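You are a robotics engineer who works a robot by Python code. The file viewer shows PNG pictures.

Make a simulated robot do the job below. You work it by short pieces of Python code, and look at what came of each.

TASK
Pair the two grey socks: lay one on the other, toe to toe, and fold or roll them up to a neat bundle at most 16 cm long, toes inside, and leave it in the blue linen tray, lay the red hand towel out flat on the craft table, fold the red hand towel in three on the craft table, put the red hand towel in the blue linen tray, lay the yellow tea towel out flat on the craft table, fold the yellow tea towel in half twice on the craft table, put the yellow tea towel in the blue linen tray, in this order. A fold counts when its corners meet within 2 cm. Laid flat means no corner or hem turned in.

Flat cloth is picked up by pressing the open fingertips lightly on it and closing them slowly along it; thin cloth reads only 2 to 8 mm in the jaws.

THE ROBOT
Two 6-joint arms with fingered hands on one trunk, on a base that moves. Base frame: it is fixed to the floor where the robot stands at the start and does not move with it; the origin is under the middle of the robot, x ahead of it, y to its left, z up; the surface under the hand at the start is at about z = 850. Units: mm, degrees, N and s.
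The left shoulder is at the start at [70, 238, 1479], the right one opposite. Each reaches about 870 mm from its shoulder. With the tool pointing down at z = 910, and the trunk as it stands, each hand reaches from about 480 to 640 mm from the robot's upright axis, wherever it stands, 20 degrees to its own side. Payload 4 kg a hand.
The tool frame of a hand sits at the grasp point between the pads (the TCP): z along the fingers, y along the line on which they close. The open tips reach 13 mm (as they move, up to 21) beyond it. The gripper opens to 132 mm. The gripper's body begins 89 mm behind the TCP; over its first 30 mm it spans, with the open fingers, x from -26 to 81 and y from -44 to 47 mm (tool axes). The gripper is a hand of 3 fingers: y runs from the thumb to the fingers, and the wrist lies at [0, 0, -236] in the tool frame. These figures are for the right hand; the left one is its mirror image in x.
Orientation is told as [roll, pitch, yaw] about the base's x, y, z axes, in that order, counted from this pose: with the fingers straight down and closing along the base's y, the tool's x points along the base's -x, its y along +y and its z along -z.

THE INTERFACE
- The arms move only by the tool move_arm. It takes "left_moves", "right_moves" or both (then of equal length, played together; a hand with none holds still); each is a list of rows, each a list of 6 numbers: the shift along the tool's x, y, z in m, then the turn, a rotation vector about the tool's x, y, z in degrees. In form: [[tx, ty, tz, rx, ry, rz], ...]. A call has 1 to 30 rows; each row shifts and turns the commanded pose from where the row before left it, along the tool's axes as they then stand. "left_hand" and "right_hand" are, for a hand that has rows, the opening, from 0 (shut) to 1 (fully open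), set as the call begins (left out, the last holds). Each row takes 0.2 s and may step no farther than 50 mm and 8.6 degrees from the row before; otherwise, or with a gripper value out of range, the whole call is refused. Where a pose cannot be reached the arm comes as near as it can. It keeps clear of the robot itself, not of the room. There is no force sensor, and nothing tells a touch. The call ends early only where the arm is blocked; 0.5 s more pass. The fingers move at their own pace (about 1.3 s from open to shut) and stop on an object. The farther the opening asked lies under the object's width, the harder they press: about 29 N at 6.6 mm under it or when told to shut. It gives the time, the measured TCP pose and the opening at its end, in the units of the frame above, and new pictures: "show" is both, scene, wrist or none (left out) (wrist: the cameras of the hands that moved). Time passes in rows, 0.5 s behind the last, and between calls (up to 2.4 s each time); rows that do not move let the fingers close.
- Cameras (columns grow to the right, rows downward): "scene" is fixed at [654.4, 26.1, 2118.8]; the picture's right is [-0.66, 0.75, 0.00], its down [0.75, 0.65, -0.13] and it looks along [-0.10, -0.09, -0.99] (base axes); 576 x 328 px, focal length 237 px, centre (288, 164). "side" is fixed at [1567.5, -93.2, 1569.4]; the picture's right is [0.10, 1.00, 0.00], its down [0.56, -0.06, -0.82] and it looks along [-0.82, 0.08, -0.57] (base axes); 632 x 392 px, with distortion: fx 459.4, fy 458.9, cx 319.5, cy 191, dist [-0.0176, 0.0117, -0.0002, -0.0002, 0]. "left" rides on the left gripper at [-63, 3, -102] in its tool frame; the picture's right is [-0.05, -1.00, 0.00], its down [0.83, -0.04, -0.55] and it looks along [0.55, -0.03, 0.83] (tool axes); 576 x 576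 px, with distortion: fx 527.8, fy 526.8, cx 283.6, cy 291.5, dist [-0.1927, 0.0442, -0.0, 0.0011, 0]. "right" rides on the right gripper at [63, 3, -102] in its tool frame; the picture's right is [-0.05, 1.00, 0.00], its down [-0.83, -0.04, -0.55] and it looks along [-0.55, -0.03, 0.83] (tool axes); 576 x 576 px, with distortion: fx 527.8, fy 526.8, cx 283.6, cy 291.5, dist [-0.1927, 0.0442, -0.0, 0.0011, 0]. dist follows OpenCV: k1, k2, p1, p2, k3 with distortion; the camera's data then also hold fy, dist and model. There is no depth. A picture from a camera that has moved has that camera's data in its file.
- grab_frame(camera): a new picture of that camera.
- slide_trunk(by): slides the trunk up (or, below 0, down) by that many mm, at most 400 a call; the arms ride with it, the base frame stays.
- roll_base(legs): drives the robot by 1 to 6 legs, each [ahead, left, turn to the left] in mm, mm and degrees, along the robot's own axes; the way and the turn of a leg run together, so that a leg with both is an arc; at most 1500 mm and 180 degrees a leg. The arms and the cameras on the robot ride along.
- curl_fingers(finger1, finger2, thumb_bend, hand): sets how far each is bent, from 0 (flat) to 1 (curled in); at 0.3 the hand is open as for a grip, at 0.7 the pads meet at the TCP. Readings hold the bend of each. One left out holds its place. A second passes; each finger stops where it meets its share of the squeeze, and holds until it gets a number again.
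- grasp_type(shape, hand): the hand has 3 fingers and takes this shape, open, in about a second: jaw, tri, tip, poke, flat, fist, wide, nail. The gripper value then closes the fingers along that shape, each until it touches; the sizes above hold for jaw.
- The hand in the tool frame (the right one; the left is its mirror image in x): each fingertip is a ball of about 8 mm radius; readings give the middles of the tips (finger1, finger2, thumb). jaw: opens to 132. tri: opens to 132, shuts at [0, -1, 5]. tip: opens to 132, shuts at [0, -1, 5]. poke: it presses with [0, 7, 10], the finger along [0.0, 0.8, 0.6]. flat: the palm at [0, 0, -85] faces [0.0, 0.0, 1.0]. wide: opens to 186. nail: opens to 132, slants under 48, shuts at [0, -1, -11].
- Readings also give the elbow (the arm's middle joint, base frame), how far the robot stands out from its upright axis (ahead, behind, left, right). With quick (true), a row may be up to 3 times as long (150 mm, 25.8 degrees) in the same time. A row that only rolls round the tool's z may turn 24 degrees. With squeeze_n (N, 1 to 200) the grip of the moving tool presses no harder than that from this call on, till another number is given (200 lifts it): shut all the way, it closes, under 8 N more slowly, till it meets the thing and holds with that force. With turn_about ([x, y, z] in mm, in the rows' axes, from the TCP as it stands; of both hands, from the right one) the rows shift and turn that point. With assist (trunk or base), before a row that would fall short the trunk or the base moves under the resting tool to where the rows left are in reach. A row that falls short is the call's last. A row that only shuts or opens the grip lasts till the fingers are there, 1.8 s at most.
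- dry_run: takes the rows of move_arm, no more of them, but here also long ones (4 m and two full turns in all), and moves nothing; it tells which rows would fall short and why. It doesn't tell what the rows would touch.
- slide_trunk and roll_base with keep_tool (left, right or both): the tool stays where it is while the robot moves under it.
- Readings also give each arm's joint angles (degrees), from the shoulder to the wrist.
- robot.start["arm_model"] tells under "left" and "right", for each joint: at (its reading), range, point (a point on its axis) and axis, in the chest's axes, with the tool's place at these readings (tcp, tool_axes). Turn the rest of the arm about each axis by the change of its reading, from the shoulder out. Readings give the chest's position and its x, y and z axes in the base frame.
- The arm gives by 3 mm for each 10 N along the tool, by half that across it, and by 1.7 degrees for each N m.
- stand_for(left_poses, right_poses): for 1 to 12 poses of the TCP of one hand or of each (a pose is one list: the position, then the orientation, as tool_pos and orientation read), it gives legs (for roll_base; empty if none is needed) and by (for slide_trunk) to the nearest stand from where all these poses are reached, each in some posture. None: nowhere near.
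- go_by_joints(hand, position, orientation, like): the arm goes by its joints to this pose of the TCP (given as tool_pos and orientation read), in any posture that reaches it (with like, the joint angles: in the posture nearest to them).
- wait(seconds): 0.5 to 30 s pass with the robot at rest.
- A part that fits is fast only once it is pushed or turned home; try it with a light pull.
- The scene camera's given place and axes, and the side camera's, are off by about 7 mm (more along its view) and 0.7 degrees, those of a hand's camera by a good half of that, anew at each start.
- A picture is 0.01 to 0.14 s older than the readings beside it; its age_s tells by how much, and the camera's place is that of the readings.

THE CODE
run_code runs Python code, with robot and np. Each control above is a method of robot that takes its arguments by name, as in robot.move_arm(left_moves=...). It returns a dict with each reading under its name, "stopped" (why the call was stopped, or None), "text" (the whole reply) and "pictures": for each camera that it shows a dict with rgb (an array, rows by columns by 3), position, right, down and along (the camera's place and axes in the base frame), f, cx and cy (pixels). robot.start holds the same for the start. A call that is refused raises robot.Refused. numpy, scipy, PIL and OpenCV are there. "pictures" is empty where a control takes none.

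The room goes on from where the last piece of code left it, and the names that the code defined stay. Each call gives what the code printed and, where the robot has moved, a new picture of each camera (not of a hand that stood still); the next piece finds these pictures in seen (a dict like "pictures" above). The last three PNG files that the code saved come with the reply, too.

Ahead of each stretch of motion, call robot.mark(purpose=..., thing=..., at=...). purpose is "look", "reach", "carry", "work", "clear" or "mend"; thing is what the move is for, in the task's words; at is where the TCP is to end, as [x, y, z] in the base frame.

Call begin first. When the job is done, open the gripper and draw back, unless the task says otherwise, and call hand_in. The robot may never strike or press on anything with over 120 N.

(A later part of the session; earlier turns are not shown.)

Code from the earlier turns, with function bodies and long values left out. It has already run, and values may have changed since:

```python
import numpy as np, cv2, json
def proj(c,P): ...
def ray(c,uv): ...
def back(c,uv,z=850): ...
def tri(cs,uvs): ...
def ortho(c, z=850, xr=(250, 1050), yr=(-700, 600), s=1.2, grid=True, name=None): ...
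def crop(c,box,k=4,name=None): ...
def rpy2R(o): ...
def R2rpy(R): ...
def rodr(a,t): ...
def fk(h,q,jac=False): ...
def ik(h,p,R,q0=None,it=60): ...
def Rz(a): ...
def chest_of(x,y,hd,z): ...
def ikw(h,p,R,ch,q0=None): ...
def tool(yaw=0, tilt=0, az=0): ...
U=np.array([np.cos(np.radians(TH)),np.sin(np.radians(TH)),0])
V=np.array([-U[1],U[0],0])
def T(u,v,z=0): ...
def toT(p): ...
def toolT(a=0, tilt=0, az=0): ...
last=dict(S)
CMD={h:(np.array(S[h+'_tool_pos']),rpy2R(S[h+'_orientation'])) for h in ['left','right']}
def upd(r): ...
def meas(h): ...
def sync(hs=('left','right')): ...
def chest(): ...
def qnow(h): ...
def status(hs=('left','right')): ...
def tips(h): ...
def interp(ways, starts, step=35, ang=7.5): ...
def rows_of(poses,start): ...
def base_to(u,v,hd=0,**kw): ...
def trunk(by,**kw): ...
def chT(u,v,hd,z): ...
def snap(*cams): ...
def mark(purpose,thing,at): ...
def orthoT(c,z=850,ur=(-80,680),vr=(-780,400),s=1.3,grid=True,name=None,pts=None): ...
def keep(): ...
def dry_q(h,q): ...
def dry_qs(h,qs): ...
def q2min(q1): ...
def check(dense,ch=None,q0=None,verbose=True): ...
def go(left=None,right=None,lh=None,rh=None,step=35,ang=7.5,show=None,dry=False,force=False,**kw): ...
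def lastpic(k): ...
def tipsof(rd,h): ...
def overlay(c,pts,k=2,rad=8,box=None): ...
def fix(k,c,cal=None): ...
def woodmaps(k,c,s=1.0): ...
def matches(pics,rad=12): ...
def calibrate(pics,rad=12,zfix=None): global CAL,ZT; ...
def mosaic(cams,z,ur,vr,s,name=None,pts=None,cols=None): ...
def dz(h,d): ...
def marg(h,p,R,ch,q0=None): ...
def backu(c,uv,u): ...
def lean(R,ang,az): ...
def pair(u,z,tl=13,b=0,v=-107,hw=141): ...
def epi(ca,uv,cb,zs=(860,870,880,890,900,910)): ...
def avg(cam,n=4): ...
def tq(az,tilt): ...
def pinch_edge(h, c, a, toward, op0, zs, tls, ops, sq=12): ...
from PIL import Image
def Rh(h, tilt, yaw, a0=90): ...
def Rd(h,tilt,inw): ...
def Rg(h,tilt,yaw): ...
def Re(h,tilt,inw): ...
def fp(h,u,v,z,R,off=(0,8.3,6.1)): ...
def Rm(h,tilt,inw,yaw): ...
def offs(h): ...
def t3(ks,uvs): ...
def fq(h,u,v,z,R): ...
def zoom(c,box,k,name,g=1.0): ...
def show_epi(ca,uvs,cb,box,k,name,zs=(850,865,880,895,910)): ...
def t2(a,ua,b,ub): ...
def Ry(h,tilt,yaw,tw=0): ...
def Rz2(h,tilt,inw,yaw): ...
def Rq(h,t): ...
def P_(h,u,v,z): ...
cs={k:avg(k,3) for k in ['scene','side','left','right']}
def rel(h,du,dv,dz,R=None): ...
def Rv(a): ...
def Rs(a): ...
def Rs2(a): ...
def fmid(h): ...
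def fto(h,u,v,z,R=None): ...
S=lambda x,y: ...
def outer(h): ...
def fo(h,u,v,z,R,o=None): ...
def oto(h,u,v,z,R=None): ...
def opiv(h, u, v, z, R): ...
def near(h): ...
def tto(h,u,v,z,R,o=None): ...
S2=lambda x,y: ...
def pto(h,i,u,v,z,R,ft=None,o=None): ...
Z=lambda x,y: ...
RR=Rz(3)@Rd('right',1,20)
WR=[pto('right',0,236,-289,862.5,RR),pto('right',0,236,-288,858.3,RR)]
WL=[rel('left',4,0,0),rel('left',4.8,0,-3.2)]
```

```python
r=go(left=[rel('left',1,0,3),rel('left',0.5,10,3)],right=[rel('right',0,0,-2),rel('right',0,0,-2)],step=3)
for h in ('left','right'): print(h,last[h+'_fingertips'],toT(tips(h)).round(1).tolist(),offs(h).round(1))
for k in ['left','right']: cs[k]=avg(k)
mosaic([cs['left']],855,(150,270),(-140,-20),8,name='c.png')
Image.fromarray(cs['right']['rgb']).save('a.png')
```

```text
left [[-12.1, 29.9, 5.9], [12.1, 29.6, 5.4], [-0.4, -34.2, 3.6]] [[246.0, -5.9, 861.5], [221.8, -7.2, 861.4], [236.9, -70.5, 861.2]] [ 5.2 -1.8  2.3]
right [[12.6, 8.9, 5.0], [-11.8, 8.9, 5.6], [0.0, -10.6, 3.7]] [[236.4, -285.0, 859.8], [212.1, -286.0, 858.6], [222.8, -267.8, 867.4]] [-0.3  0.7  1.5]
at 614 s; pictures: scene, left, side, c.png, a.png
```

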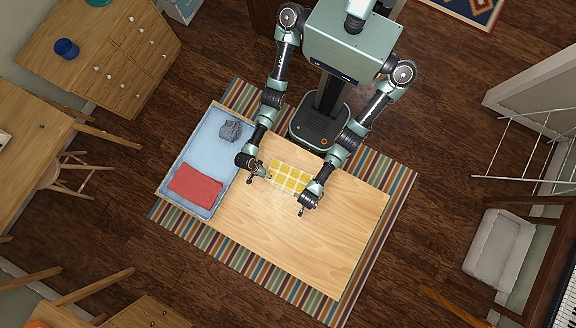

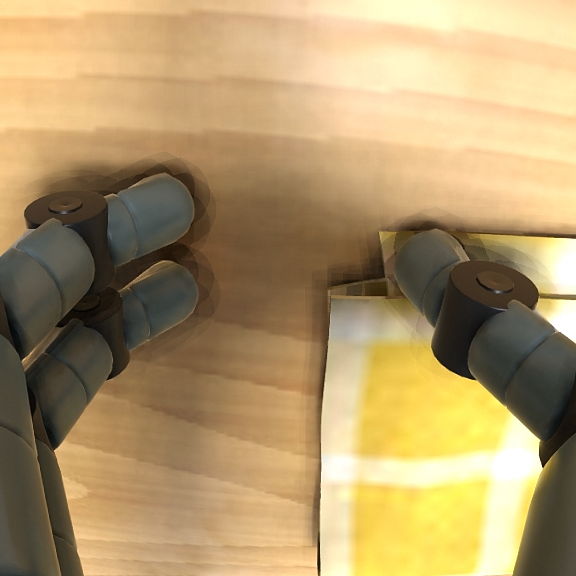

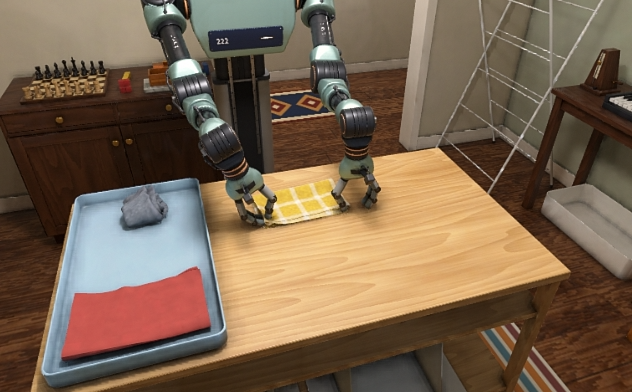

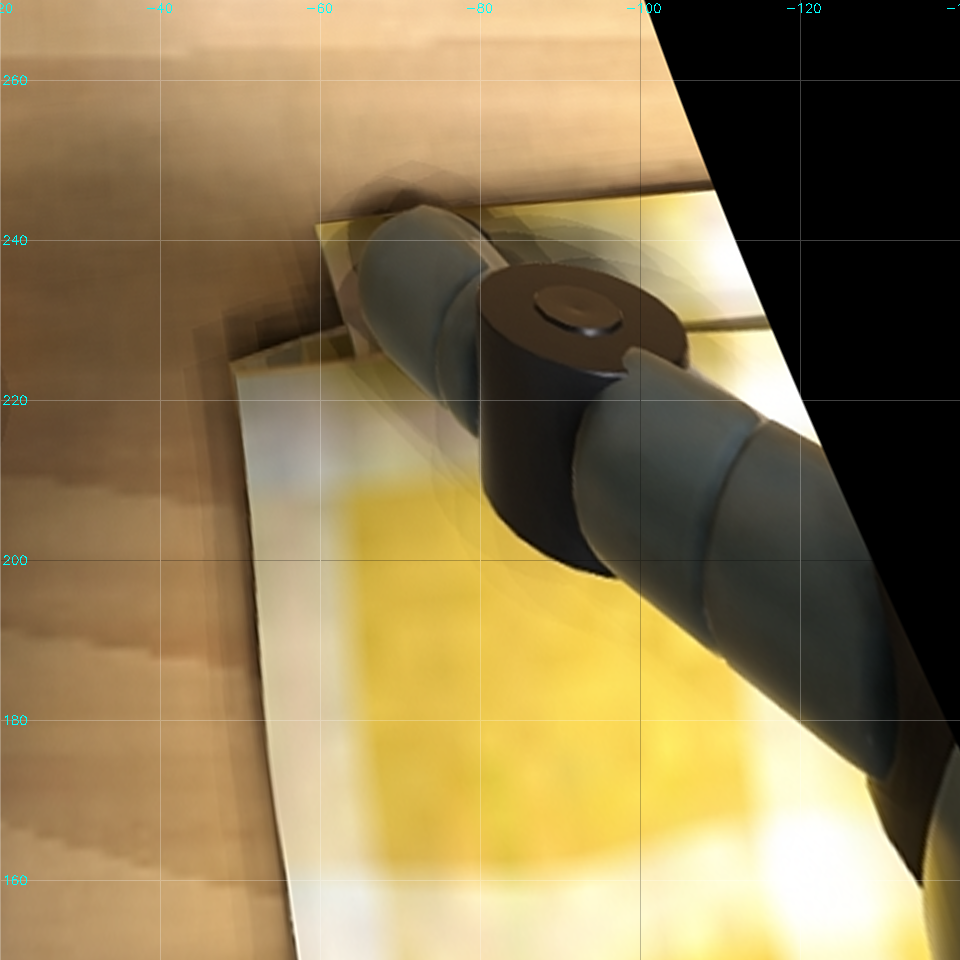

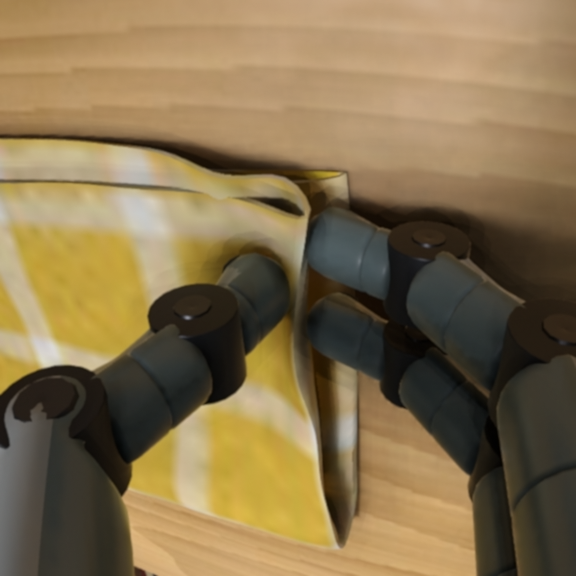

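```python
def fpiv(h,R,du=0,dv=0,dz=0,ft=None):
    ft=np.array(last[h+'_fingertips'])[:2].mean(0) if ft is None else np.array(ft); p0,R0_=CMD[h]
    return (p0+R0_@ft-R@ft+U*du+V*dv+np.array([0,0,dz]),R)
WR=[fpiv('right',Rz(3)@Rd('right',1,40),0,-2.5,0)]
r=go(right=WR,step=6,ang=5)
for h in ('left','right'): print(h,last[h+'_fingertips'],toT(tips(h)).round(1).tolist(),offs(h).round(1))
for k in ['left','right']: cs[k]=avg(k)
mosaic([cs['left']],855,(150,270),(-140,-20),8,name='c.png')
```

```text
left [[-12.1, 29.9, 5.9], [12.1, 29.6, 5.4], [-0.5, -29.8, 4.3]] [[246.6, -6.5, 860.3], [222.4, -7.8, 860.3], [237.4, -66.6, 859.4]] [ 5.8 -2.4  1.1]
right [[11.6, 9.5, 5.3], [-11.8, 8.9, 5.6], [0.0, -10.6, 3.7]] [[236.7, -289.9, 859.9], [213.3, -290.3, 859.5], [224.2, -276.1, 873.8]] [ 0.9 -1.3  2.4]
at 616 s; pictures: scene, right, side, c.png
```

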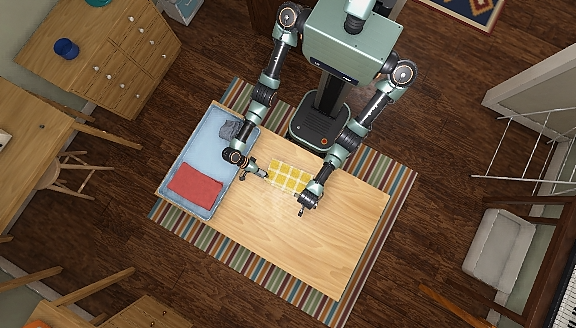

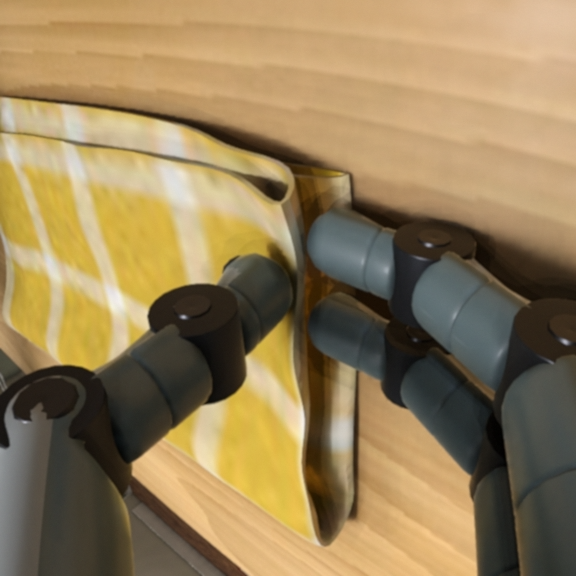

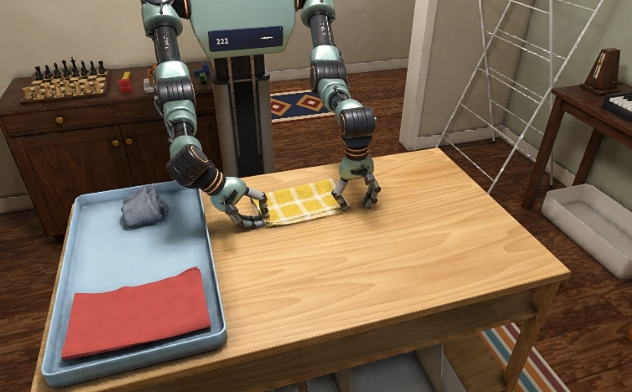

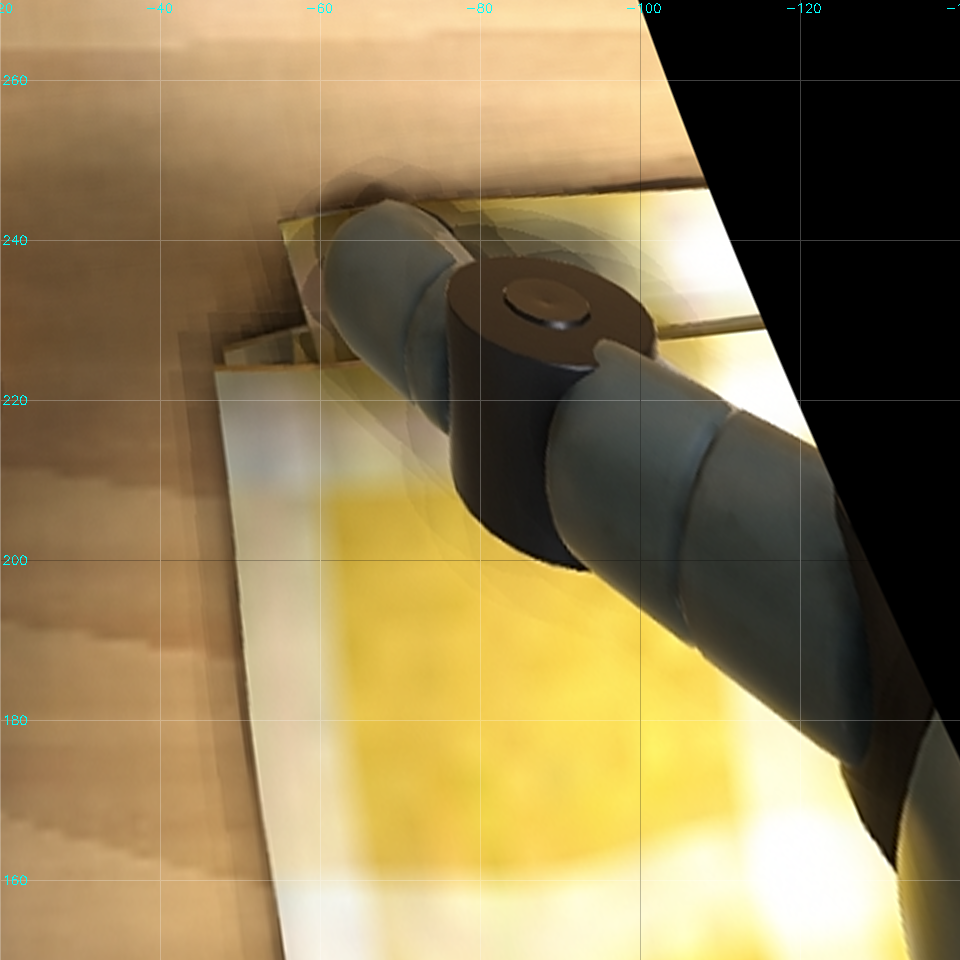

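```python
status()
```

```text
left T [235.6 -37.  864.8] meas-cmd [ 6.2 -1.1  1.1] rot err 1.2 open 44.4 q [ 50.  -7.  46.  -7. -96.  97.]
right T [ 224.7 -286.6  869.8] meas-cmd [ 1.2 -1.   2.4] rot err 0.6 open 3.6 q [ 48.  -1.  40.  39. -90.  88.]
base T [-406. -208.] hd 0.3 chest z 1270.5 t 615.8
at 616 s; pictures: none, as the robot has not moved
```

```python
cL=avg('left'); cR=avg('right'); cS=avg('side'); cC=avg('scene')
mosaic([cL],855,(170,290),(-110,0),6,name='a.png')
Image.fromarray(np.hstack([cL['rgb'],cR['rgb']])).save('b.png')
zoom(cS,(130,100,480,330),3,'c.png')
print([toT(x).round(1) for x in tips('left')],[toT(x).round(1) for x in tips('right')])
```

```text
[array([246.6,  -6.5, 860.3]), array([222.4,  -7.8, 860.3]), array([237.4, -66.6, 859.4])] [array([ 236.7, -289.9,  859.9]), array([ 213.3, -290.3,  859.5]), array([ 224.2, -276.1,  873.8])]
at 616 s; pictures: a.png, b.png, c.png
```

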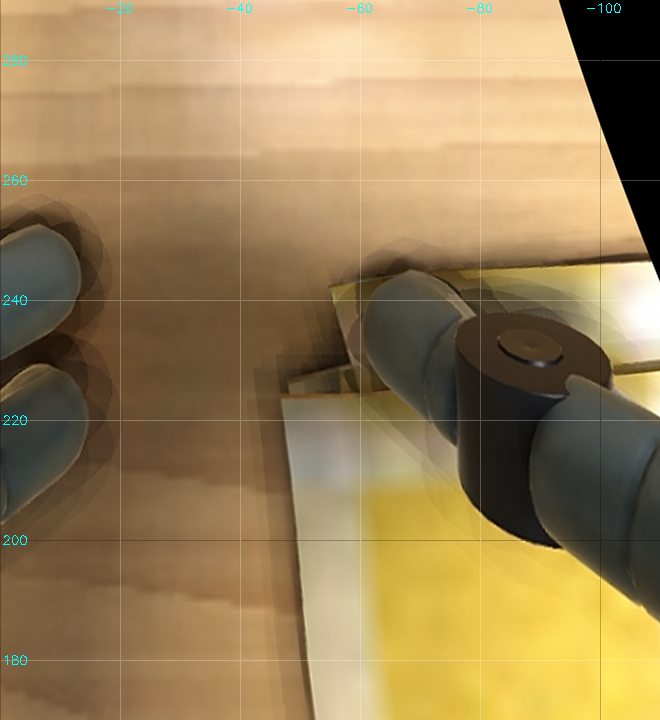

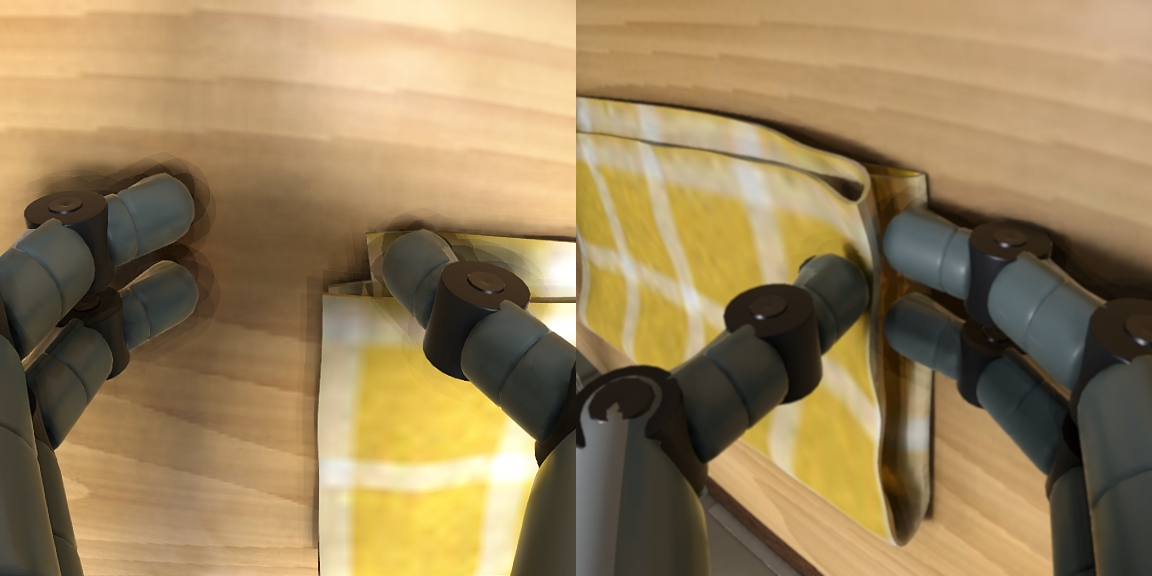

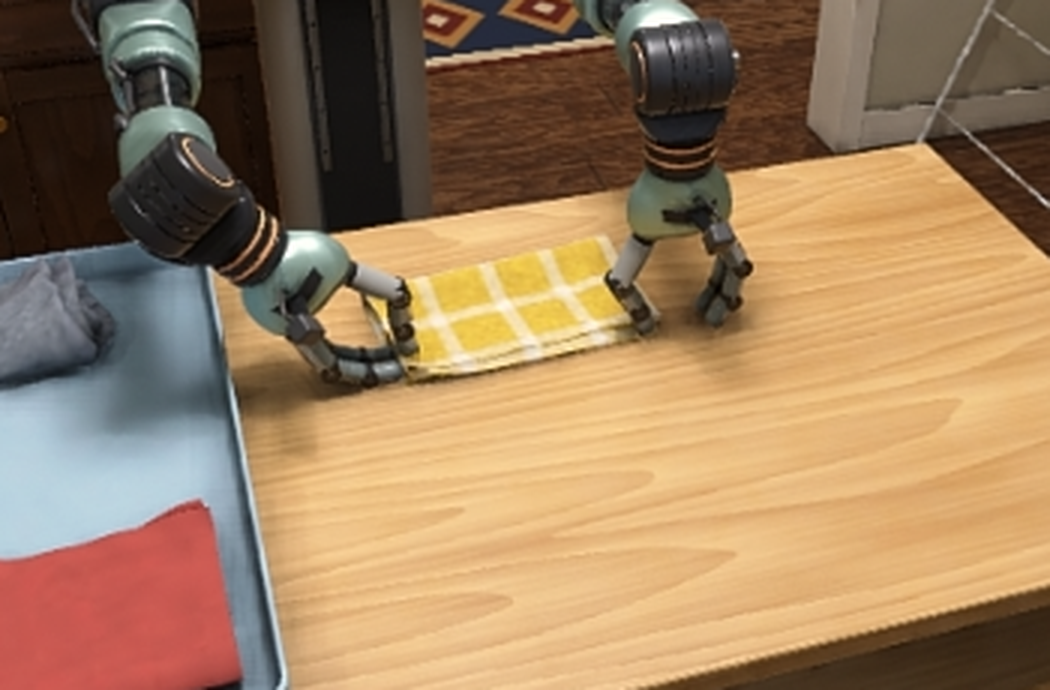

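```python
print(toT(cL['position']).round(1))
mark('mend','yellow tea towel',T(230,-33,865))
go(left=[rel('left',-6,4.5,0)],step=2.5)
status(('left',))
cL=avg('left')
print([toT(x).round(1) for x in tips('left')])
mosaic([cL],855,(190,270),(-110,-20),8,name='a.png')
zoom(cL,(280,180,520,400),4,'b.png')
```

```text
[296.4 -33.8 969.4]
left T [230.9 -31.8 865.9] meas-cmd [ 7.3 -0.1  2.2] rot err 1.1 open 45.1 q [ 48.  -7.  49.  -7. -97.  97.]
base T [-406. -208.] hd 0.3 chest z 1270.5 t 616.7
[array([241.8,  -1.3, 861.3]), array([217.6,  -2.6, 861.3]), array([232.3, -63.8, 860.3])]
at 617 s; pictures: scene, left, side, a.png, b.png
```

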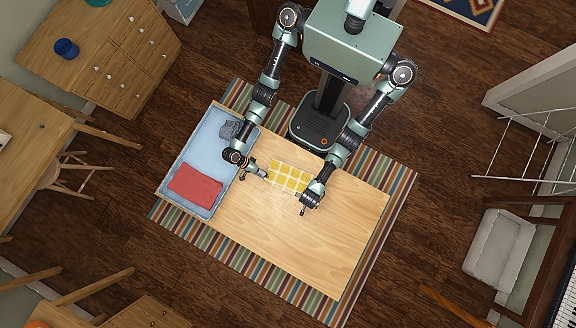

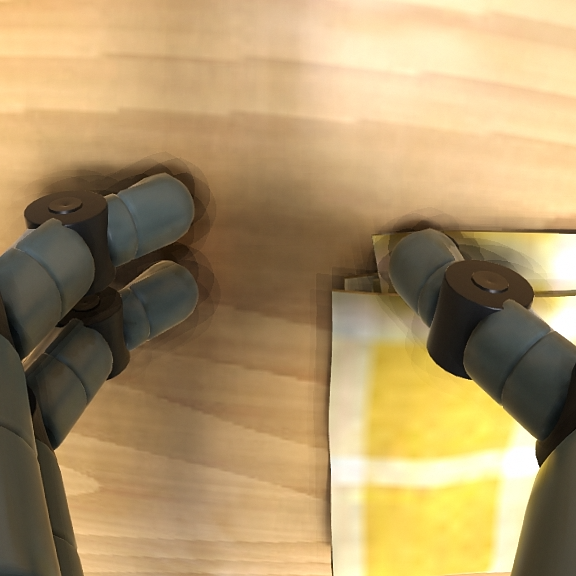

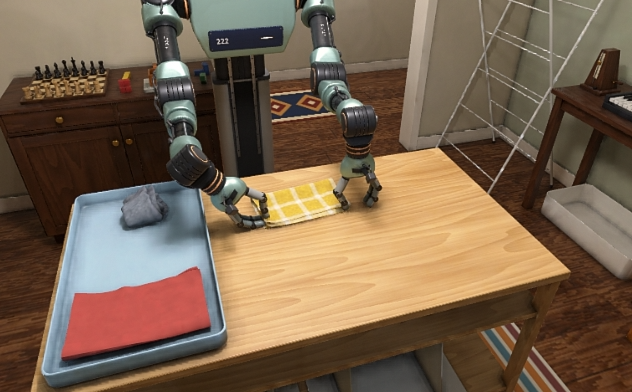

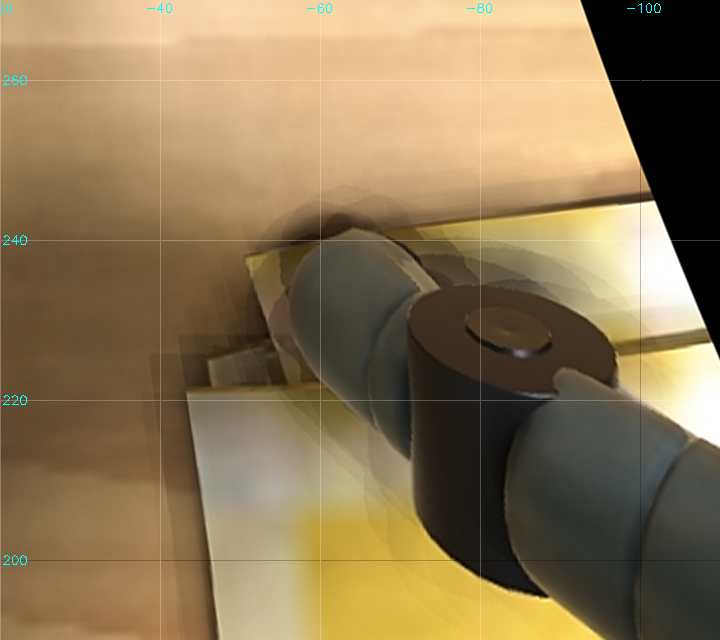

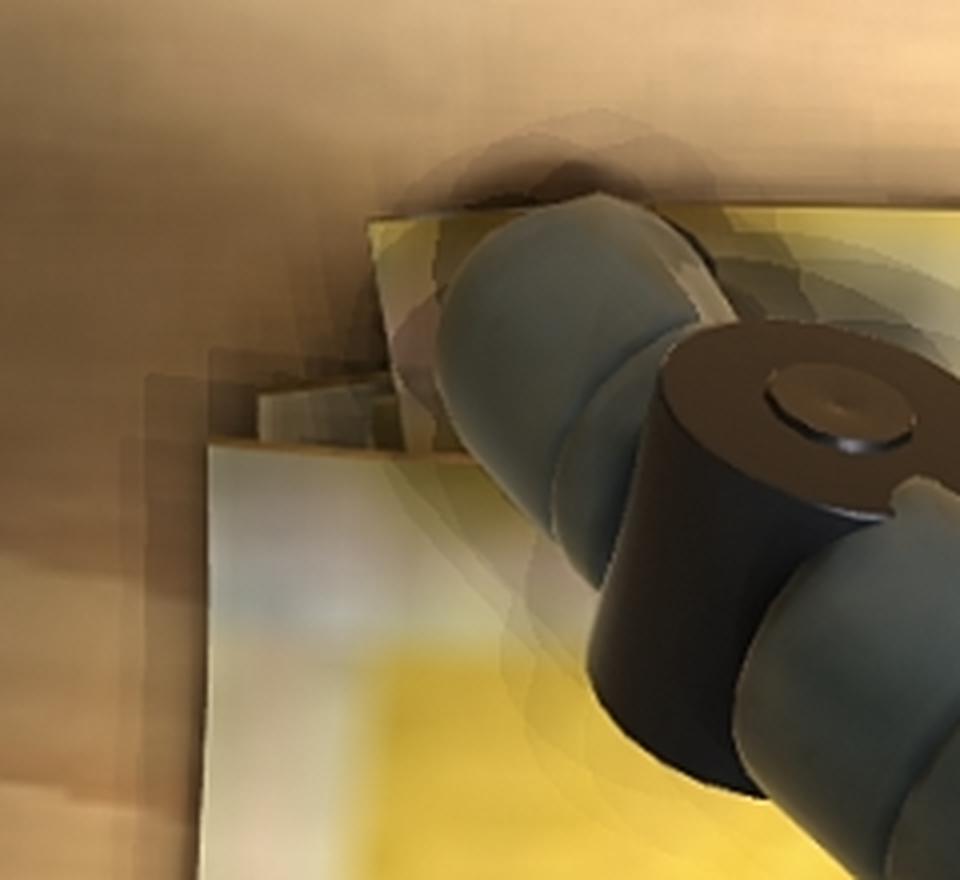

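```python
print(fmid('right'))
mark('mend','yellow tea towel',T(216,-240,872))
f0=fmid('right')
w=[fto('right',f0[0],f0[1]-3,884), fto('right',217,-236,882), fto('right',216,-236,868), fto('right',216,-236,861.5)]
go(right=w,step=14)
status(('right',)); print([toT(x).round(1) for x in tips('right')])
cL=avg('left'); cR=avg('right')
mosaic([cL],855,(190,270),(-110,-20),8,name='a.png')
```

```text
[ 225.1978811  -290.3645885   859.58600541]
right T [ 216.8 -229.9  870.9] meas-cmd [1.9 1.5 1.6] rot err 0.7 open 3.4 q [ 46.  -7.  44.  35. -88.  92.]
base T [-406. -208.] hd 0.3 chest z 1270.0 t 619.2
[array([ 229.5, -231.7,  864.4]), array([ 205. , -232.2,  864.4]), array([ 216.2, -219.4,  874.9])]
at 619 s; pictures: scene, right, side, a.png
```

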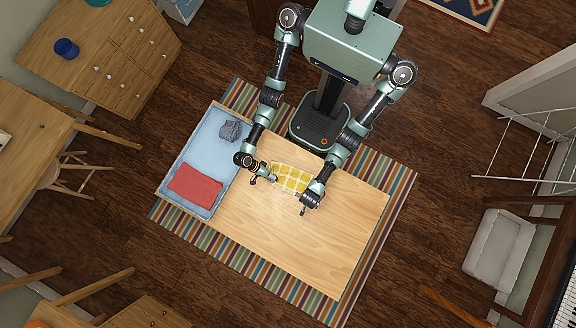

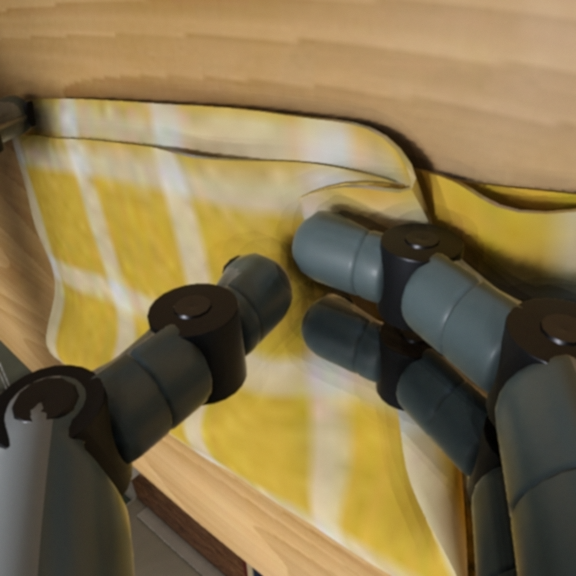

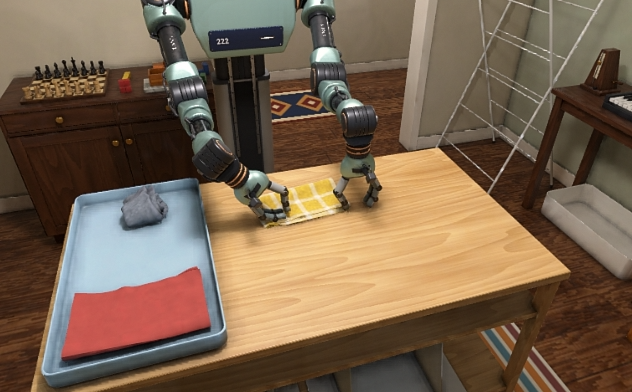

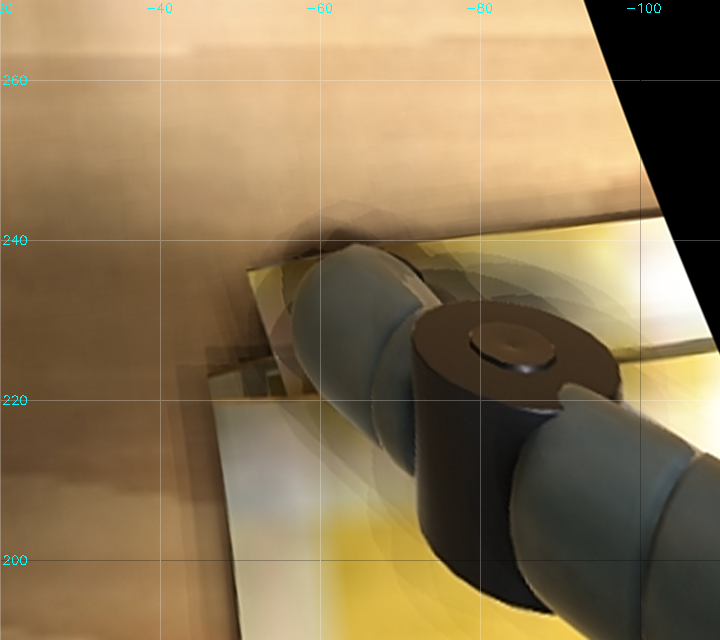

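```python
go(right=[rel('right',1.5,-9,0)],step=3)
status(('right',)); print([toT(x).round(1) for x in tips('right')])
cL=avg('left'); cR=avg('right')
mosaic([cL],855,(190,270),(-110,-20),8,name='a.png')
```

```text
right T [ 218.  -236.6  871.9] meas-cmd [1.2 3.7 2.6] rot err 0.7 open 3.9 q [ 46.  -6.  44.  36. -89.  91.]
base T [-406. -208.] hd 0.3 chest z 1270.0 t 620.6
[array([ 229.5, -239.6,  862.4]), array([ 207.2, -241.4,  860.9]), array([ 217.4, -226.1,  875.9])]
at 621 s; pictures: scene, right, side, a.png
```

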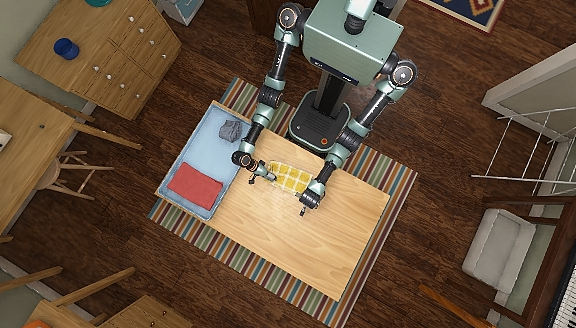

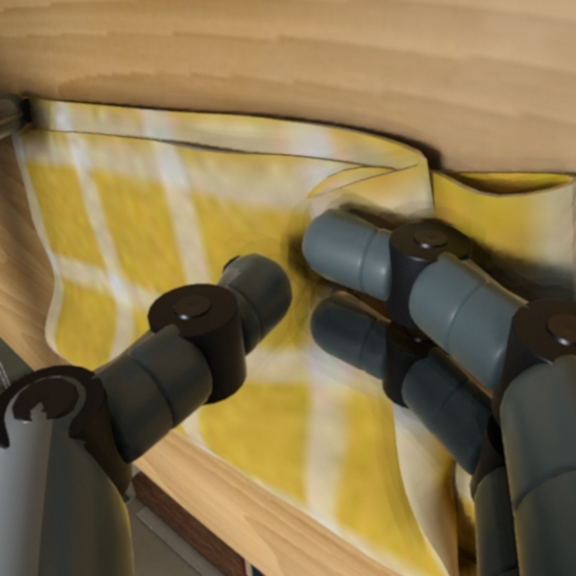

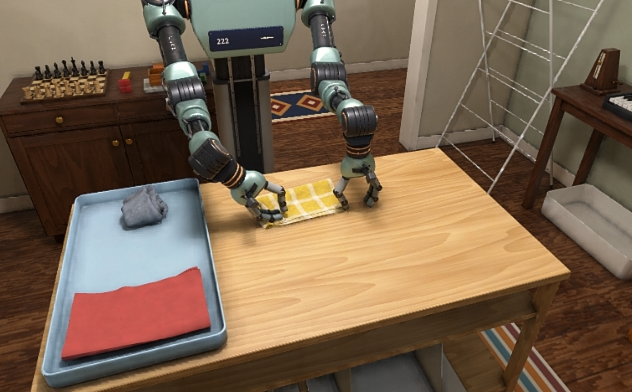

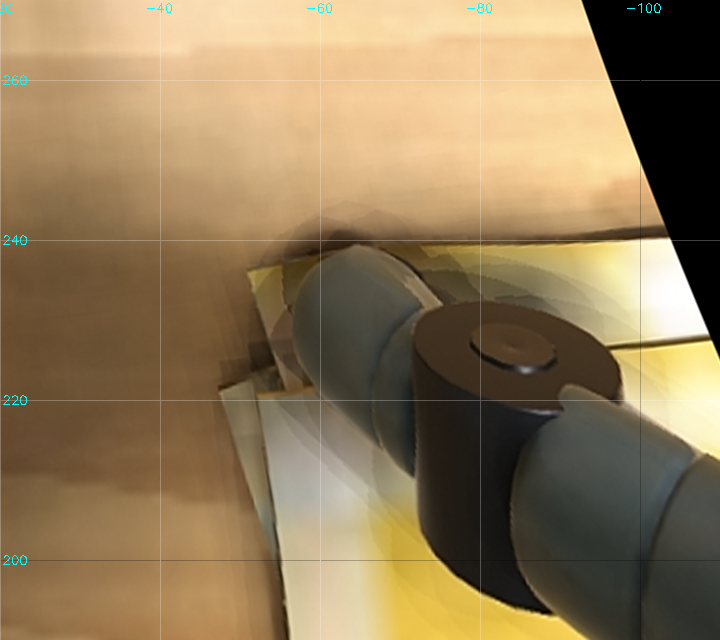

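```python
mark('clear','yellow tea towel',T(222,-28,915))
RL=CMD['left'][1]
wl=[rel('left',0,0,0),rel('left',-1,0,6),rel('left',-2,2,22)]
wr=[rel('right',0,0,9),rel('right',0,0,30),rel('right',0,0,60)]
go(left=wl,right=wr,step=16)
cL1=avg('left')
mosaic([cL1],855,(190,270),(-110,-20),8,name='a.png')
zoom(cL1,(260,180,460,380),5,'b.png')
status()
```

```text
left T [228.6 -27.7 885. ] meas-cmd [ 6.6  1.9 -0.7] rot err 1.4 open 44.8 q [  48.   -7.   53.   -8. -101.   96.]
right T [ 217.4 -240.   927.2] meas-cmd [ 1.3  0.2 -2.1] rot err 0.5 open 4.5 q [ 46.  -6.  55.  36. -97.  98.]
base T [-406. -208.] hd 0.3 chest z 1269.9 t 622.3
at 622 s; pictures: scene, right, left, side, a.png, b.png
```

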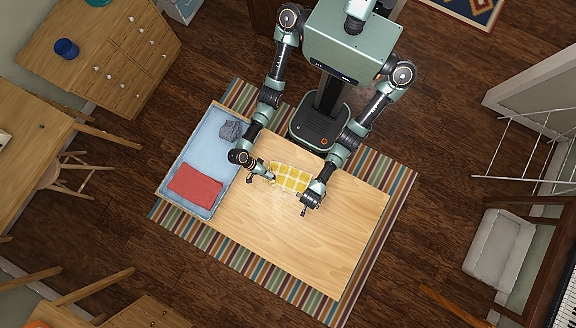

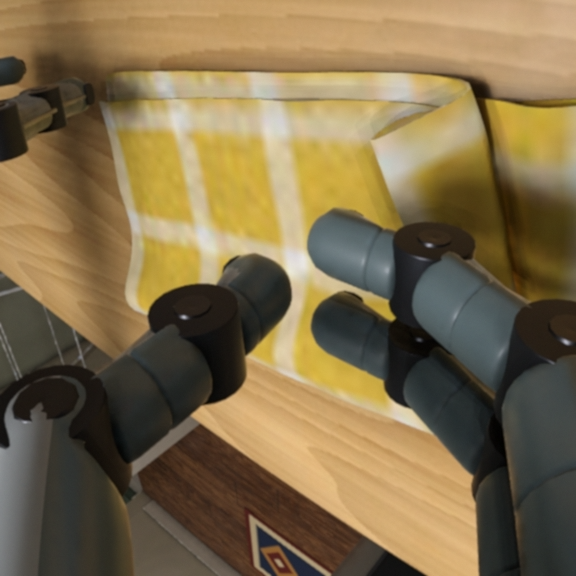

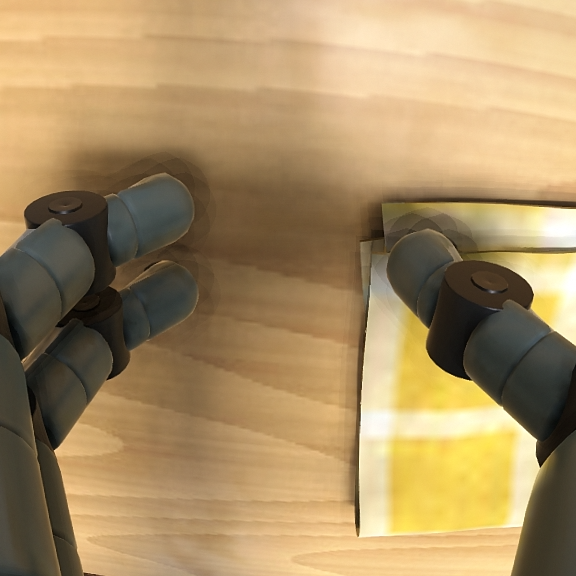

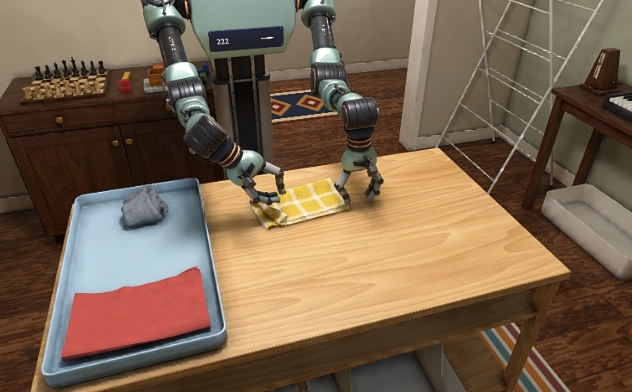

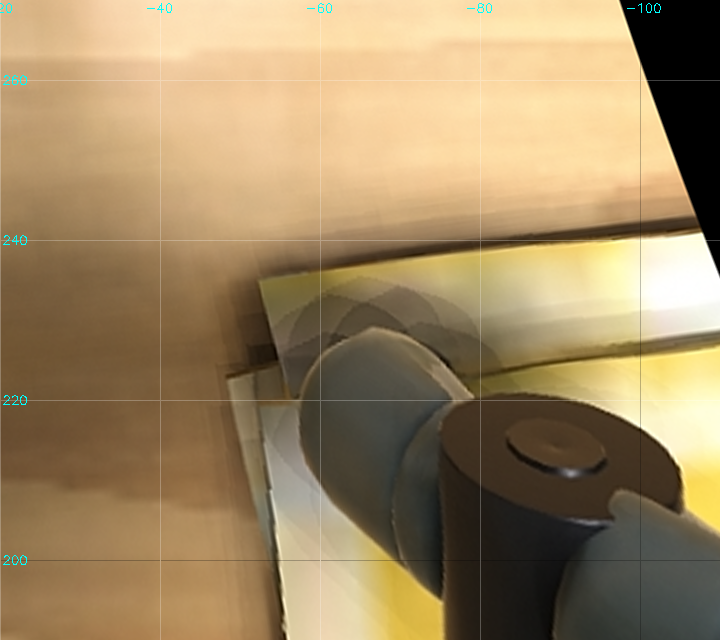

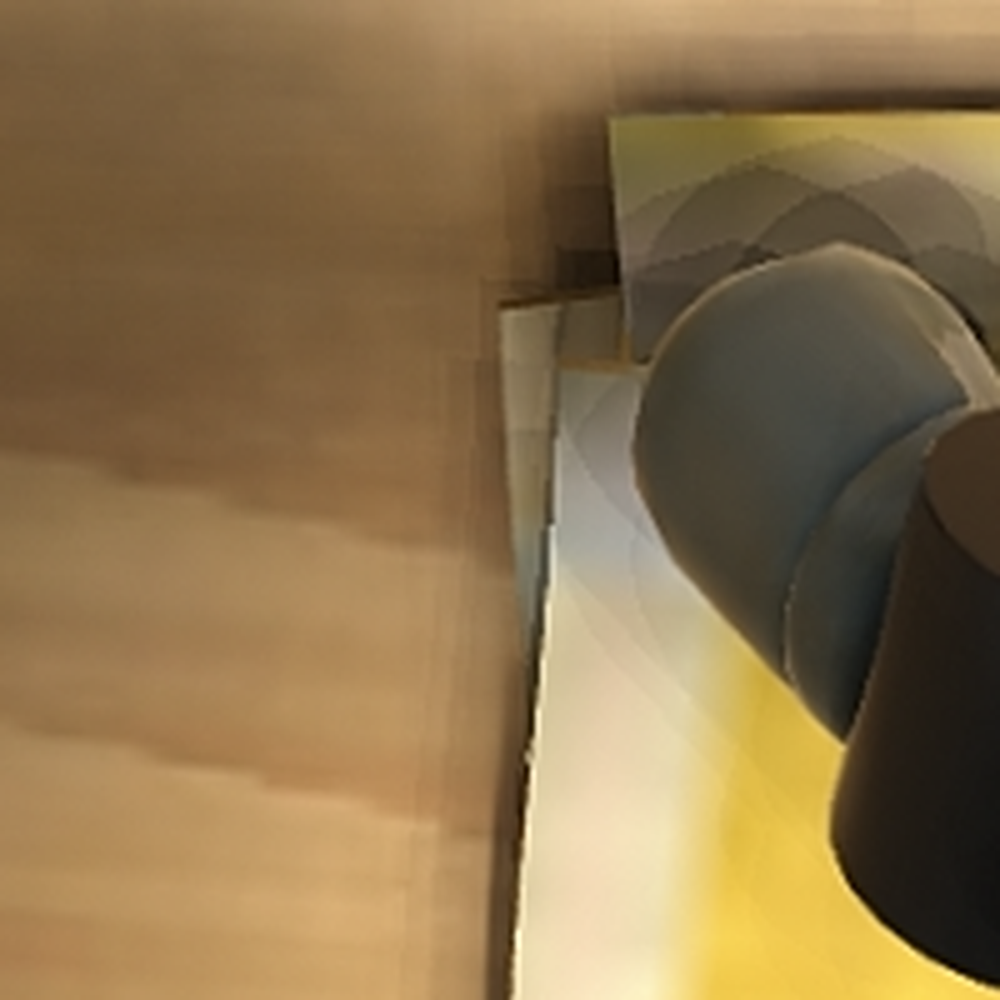

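```python
cS=avg('side',6); cR=avg('right'); cC=avg('scene',6)
zoom(cS,(230,160,360,250),8,'a.png')
zoom(cR,(300,40,576,320),4,'b.png')
mosaic([cR,cS],858,(80,280),(-340,-20),2.5,name='c.png',cols=1)
print(toT(cR['position']).round(1))
```

```text
[ 288.8 -302.7 1005.8]
at 622 s; pictures: a.png, b.png, c.png
```

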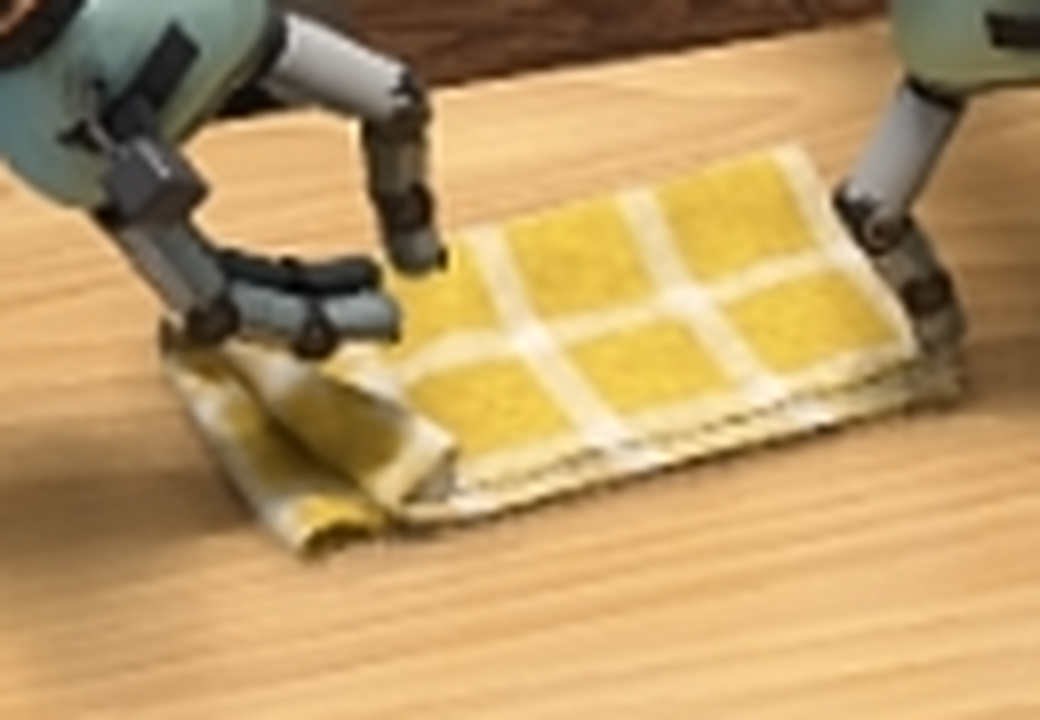

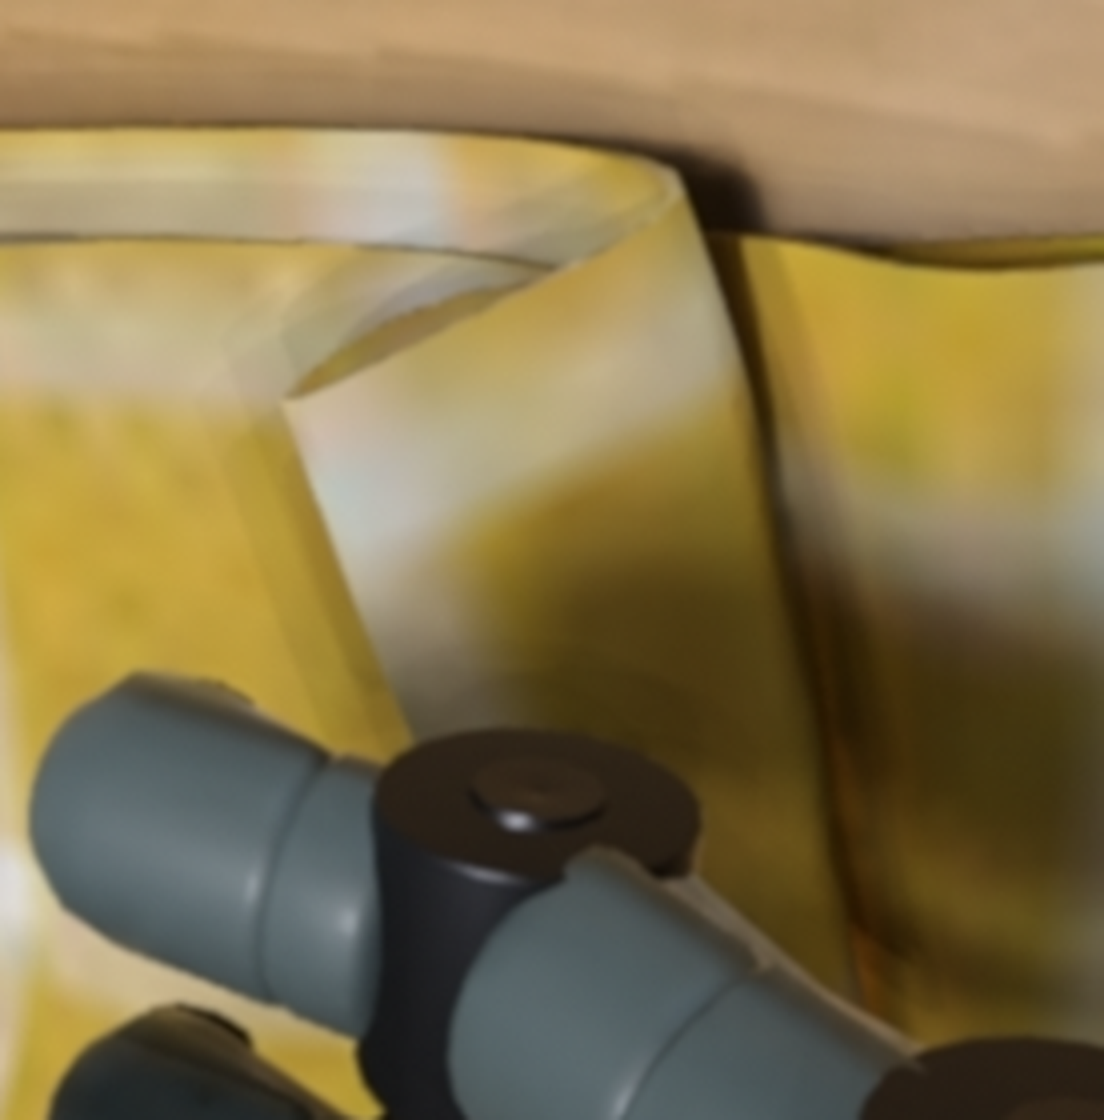

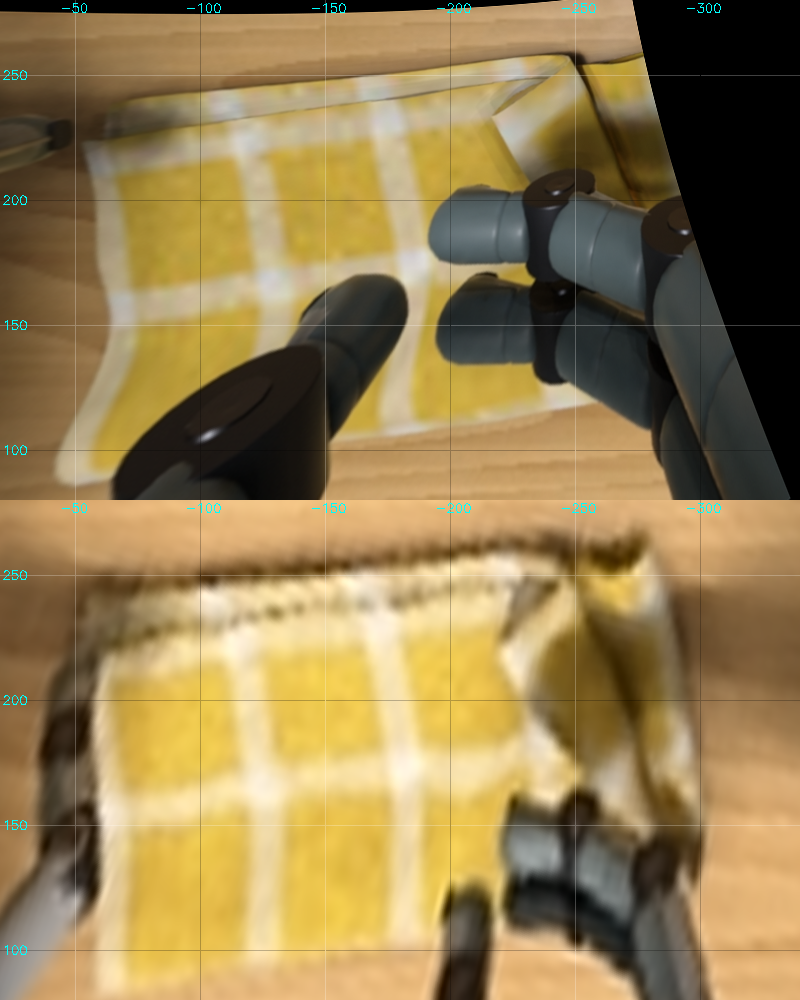

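```python
cs['side']=cS; cs['right']=cR
print(t3(['side','right'],[S(455,447),(371.3,139.5)]))
print(t3(['side','right'],[S(395,510),(300+680/4,40+180/4)]))
for p in [S(395,510),S(305,555),S(165,340),S(240,370)]:
    print([toT(back(cS,np.array([p]),z)[0]).round(0) for z in (852,862,872)])
print([toT(x).round(1) for x in tips('right')])
```

```text
(array([ 238.1, -223.6,  869.6]), [0.1, 0.1])
(array([ 258.2, -248.8,  864.4]), [1.3, 1.3])
[array([ 242., -245.,  852.]), array([ 254., -247.,  862.]), array([ 267., -249.,  872.])]
[array([ 256., -276.,  852.]), array([ 268., -278.,  862.]), array([ 281., -280.,  872.])]
[array([ 130., -298.,  852.]), array([ 144., -300.,  862.]), array([ 158., -301.,  872.])]
[array([ 154., -277.,  852.]), array([ 168., -279.,  862.]), array([ 181., -281.,  872.])]
[array([ 229.7, -243.7,  916.8]), array([ 206.5, -244.8,  916.3]), array([ 216.8, -229.5,  931.2])]
at 622 s; pictures: none, as the robot has not moved
```

```python
mark('mend','yellow tea towel',T(226,-292,880))
RL=CMD['left'][1]; RR=Rz(3)@Rd('right',1,30)
ftR=np.array(last['right_fingertips'])[:2].mean(0)
def fR(u,v,z,R=RR): return pto('right',0,u,v,z,R,ft=ftR,o=(1,0,-1.5))
oLf=(6,1.5,-1)
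wl=[tto('left',213,-69,875,RL,oLf),tto('left',212,-70,866,RL,oLf),tto('left',212,-70,862.5,RL,oLf)]
wr=[fR(226,-222,900,Rz(3)@Rd('right',1,34)),fR(226,-216,882),fR(226,-218,872)]
go(left=wl,right=wr,step=14)
print([toT(x).round(1) for x in tips('left')],[toT(x).round(1) for x in tips('right')])
go(right=[fR(227,-250,871),fR(228,-280,871),fR(229,-297,873),fR(229,-306,890),fR(226,-306,915)],step=14)
cS=avg('side',6); cR=avg('right'); cL=avg('left')
zoom(cS,(230,160,360,250),8,'a.png')
mosaic([cL],855,(190,270),(-110,-20),8,name='b.png')
status()
```

```text
[array([222.5,  -9.4, 863.7]), array([198.3, -10.6, 863.6]), array([213.2, -70.9, 863.2])] [array([ 237.1, -217.1,  873.5]), array([ 213.9, -218.2,  872.9]), array([ 224.1, -200.6,  885.1])]
left T [211.6 -39.6 868.3] meas-cmd [ 7.1  1.5 -0.2] rot err 1.2 open 44.7 q [  44.   -9.   58.   -9. -102.   96.]
right T [ 224.6 -301.   925.9] meas-cmd [ 0.6 -0.9 -0.3] rot err 0.5 open 4.4 q [  48.   -3.   56.   29. -101.   96.]
base T [-406. -208.] hd 0.3 chest z 1270.4 t 627.5
at 628 s; pictures: scene, right, left, side, a.png, b.png
```

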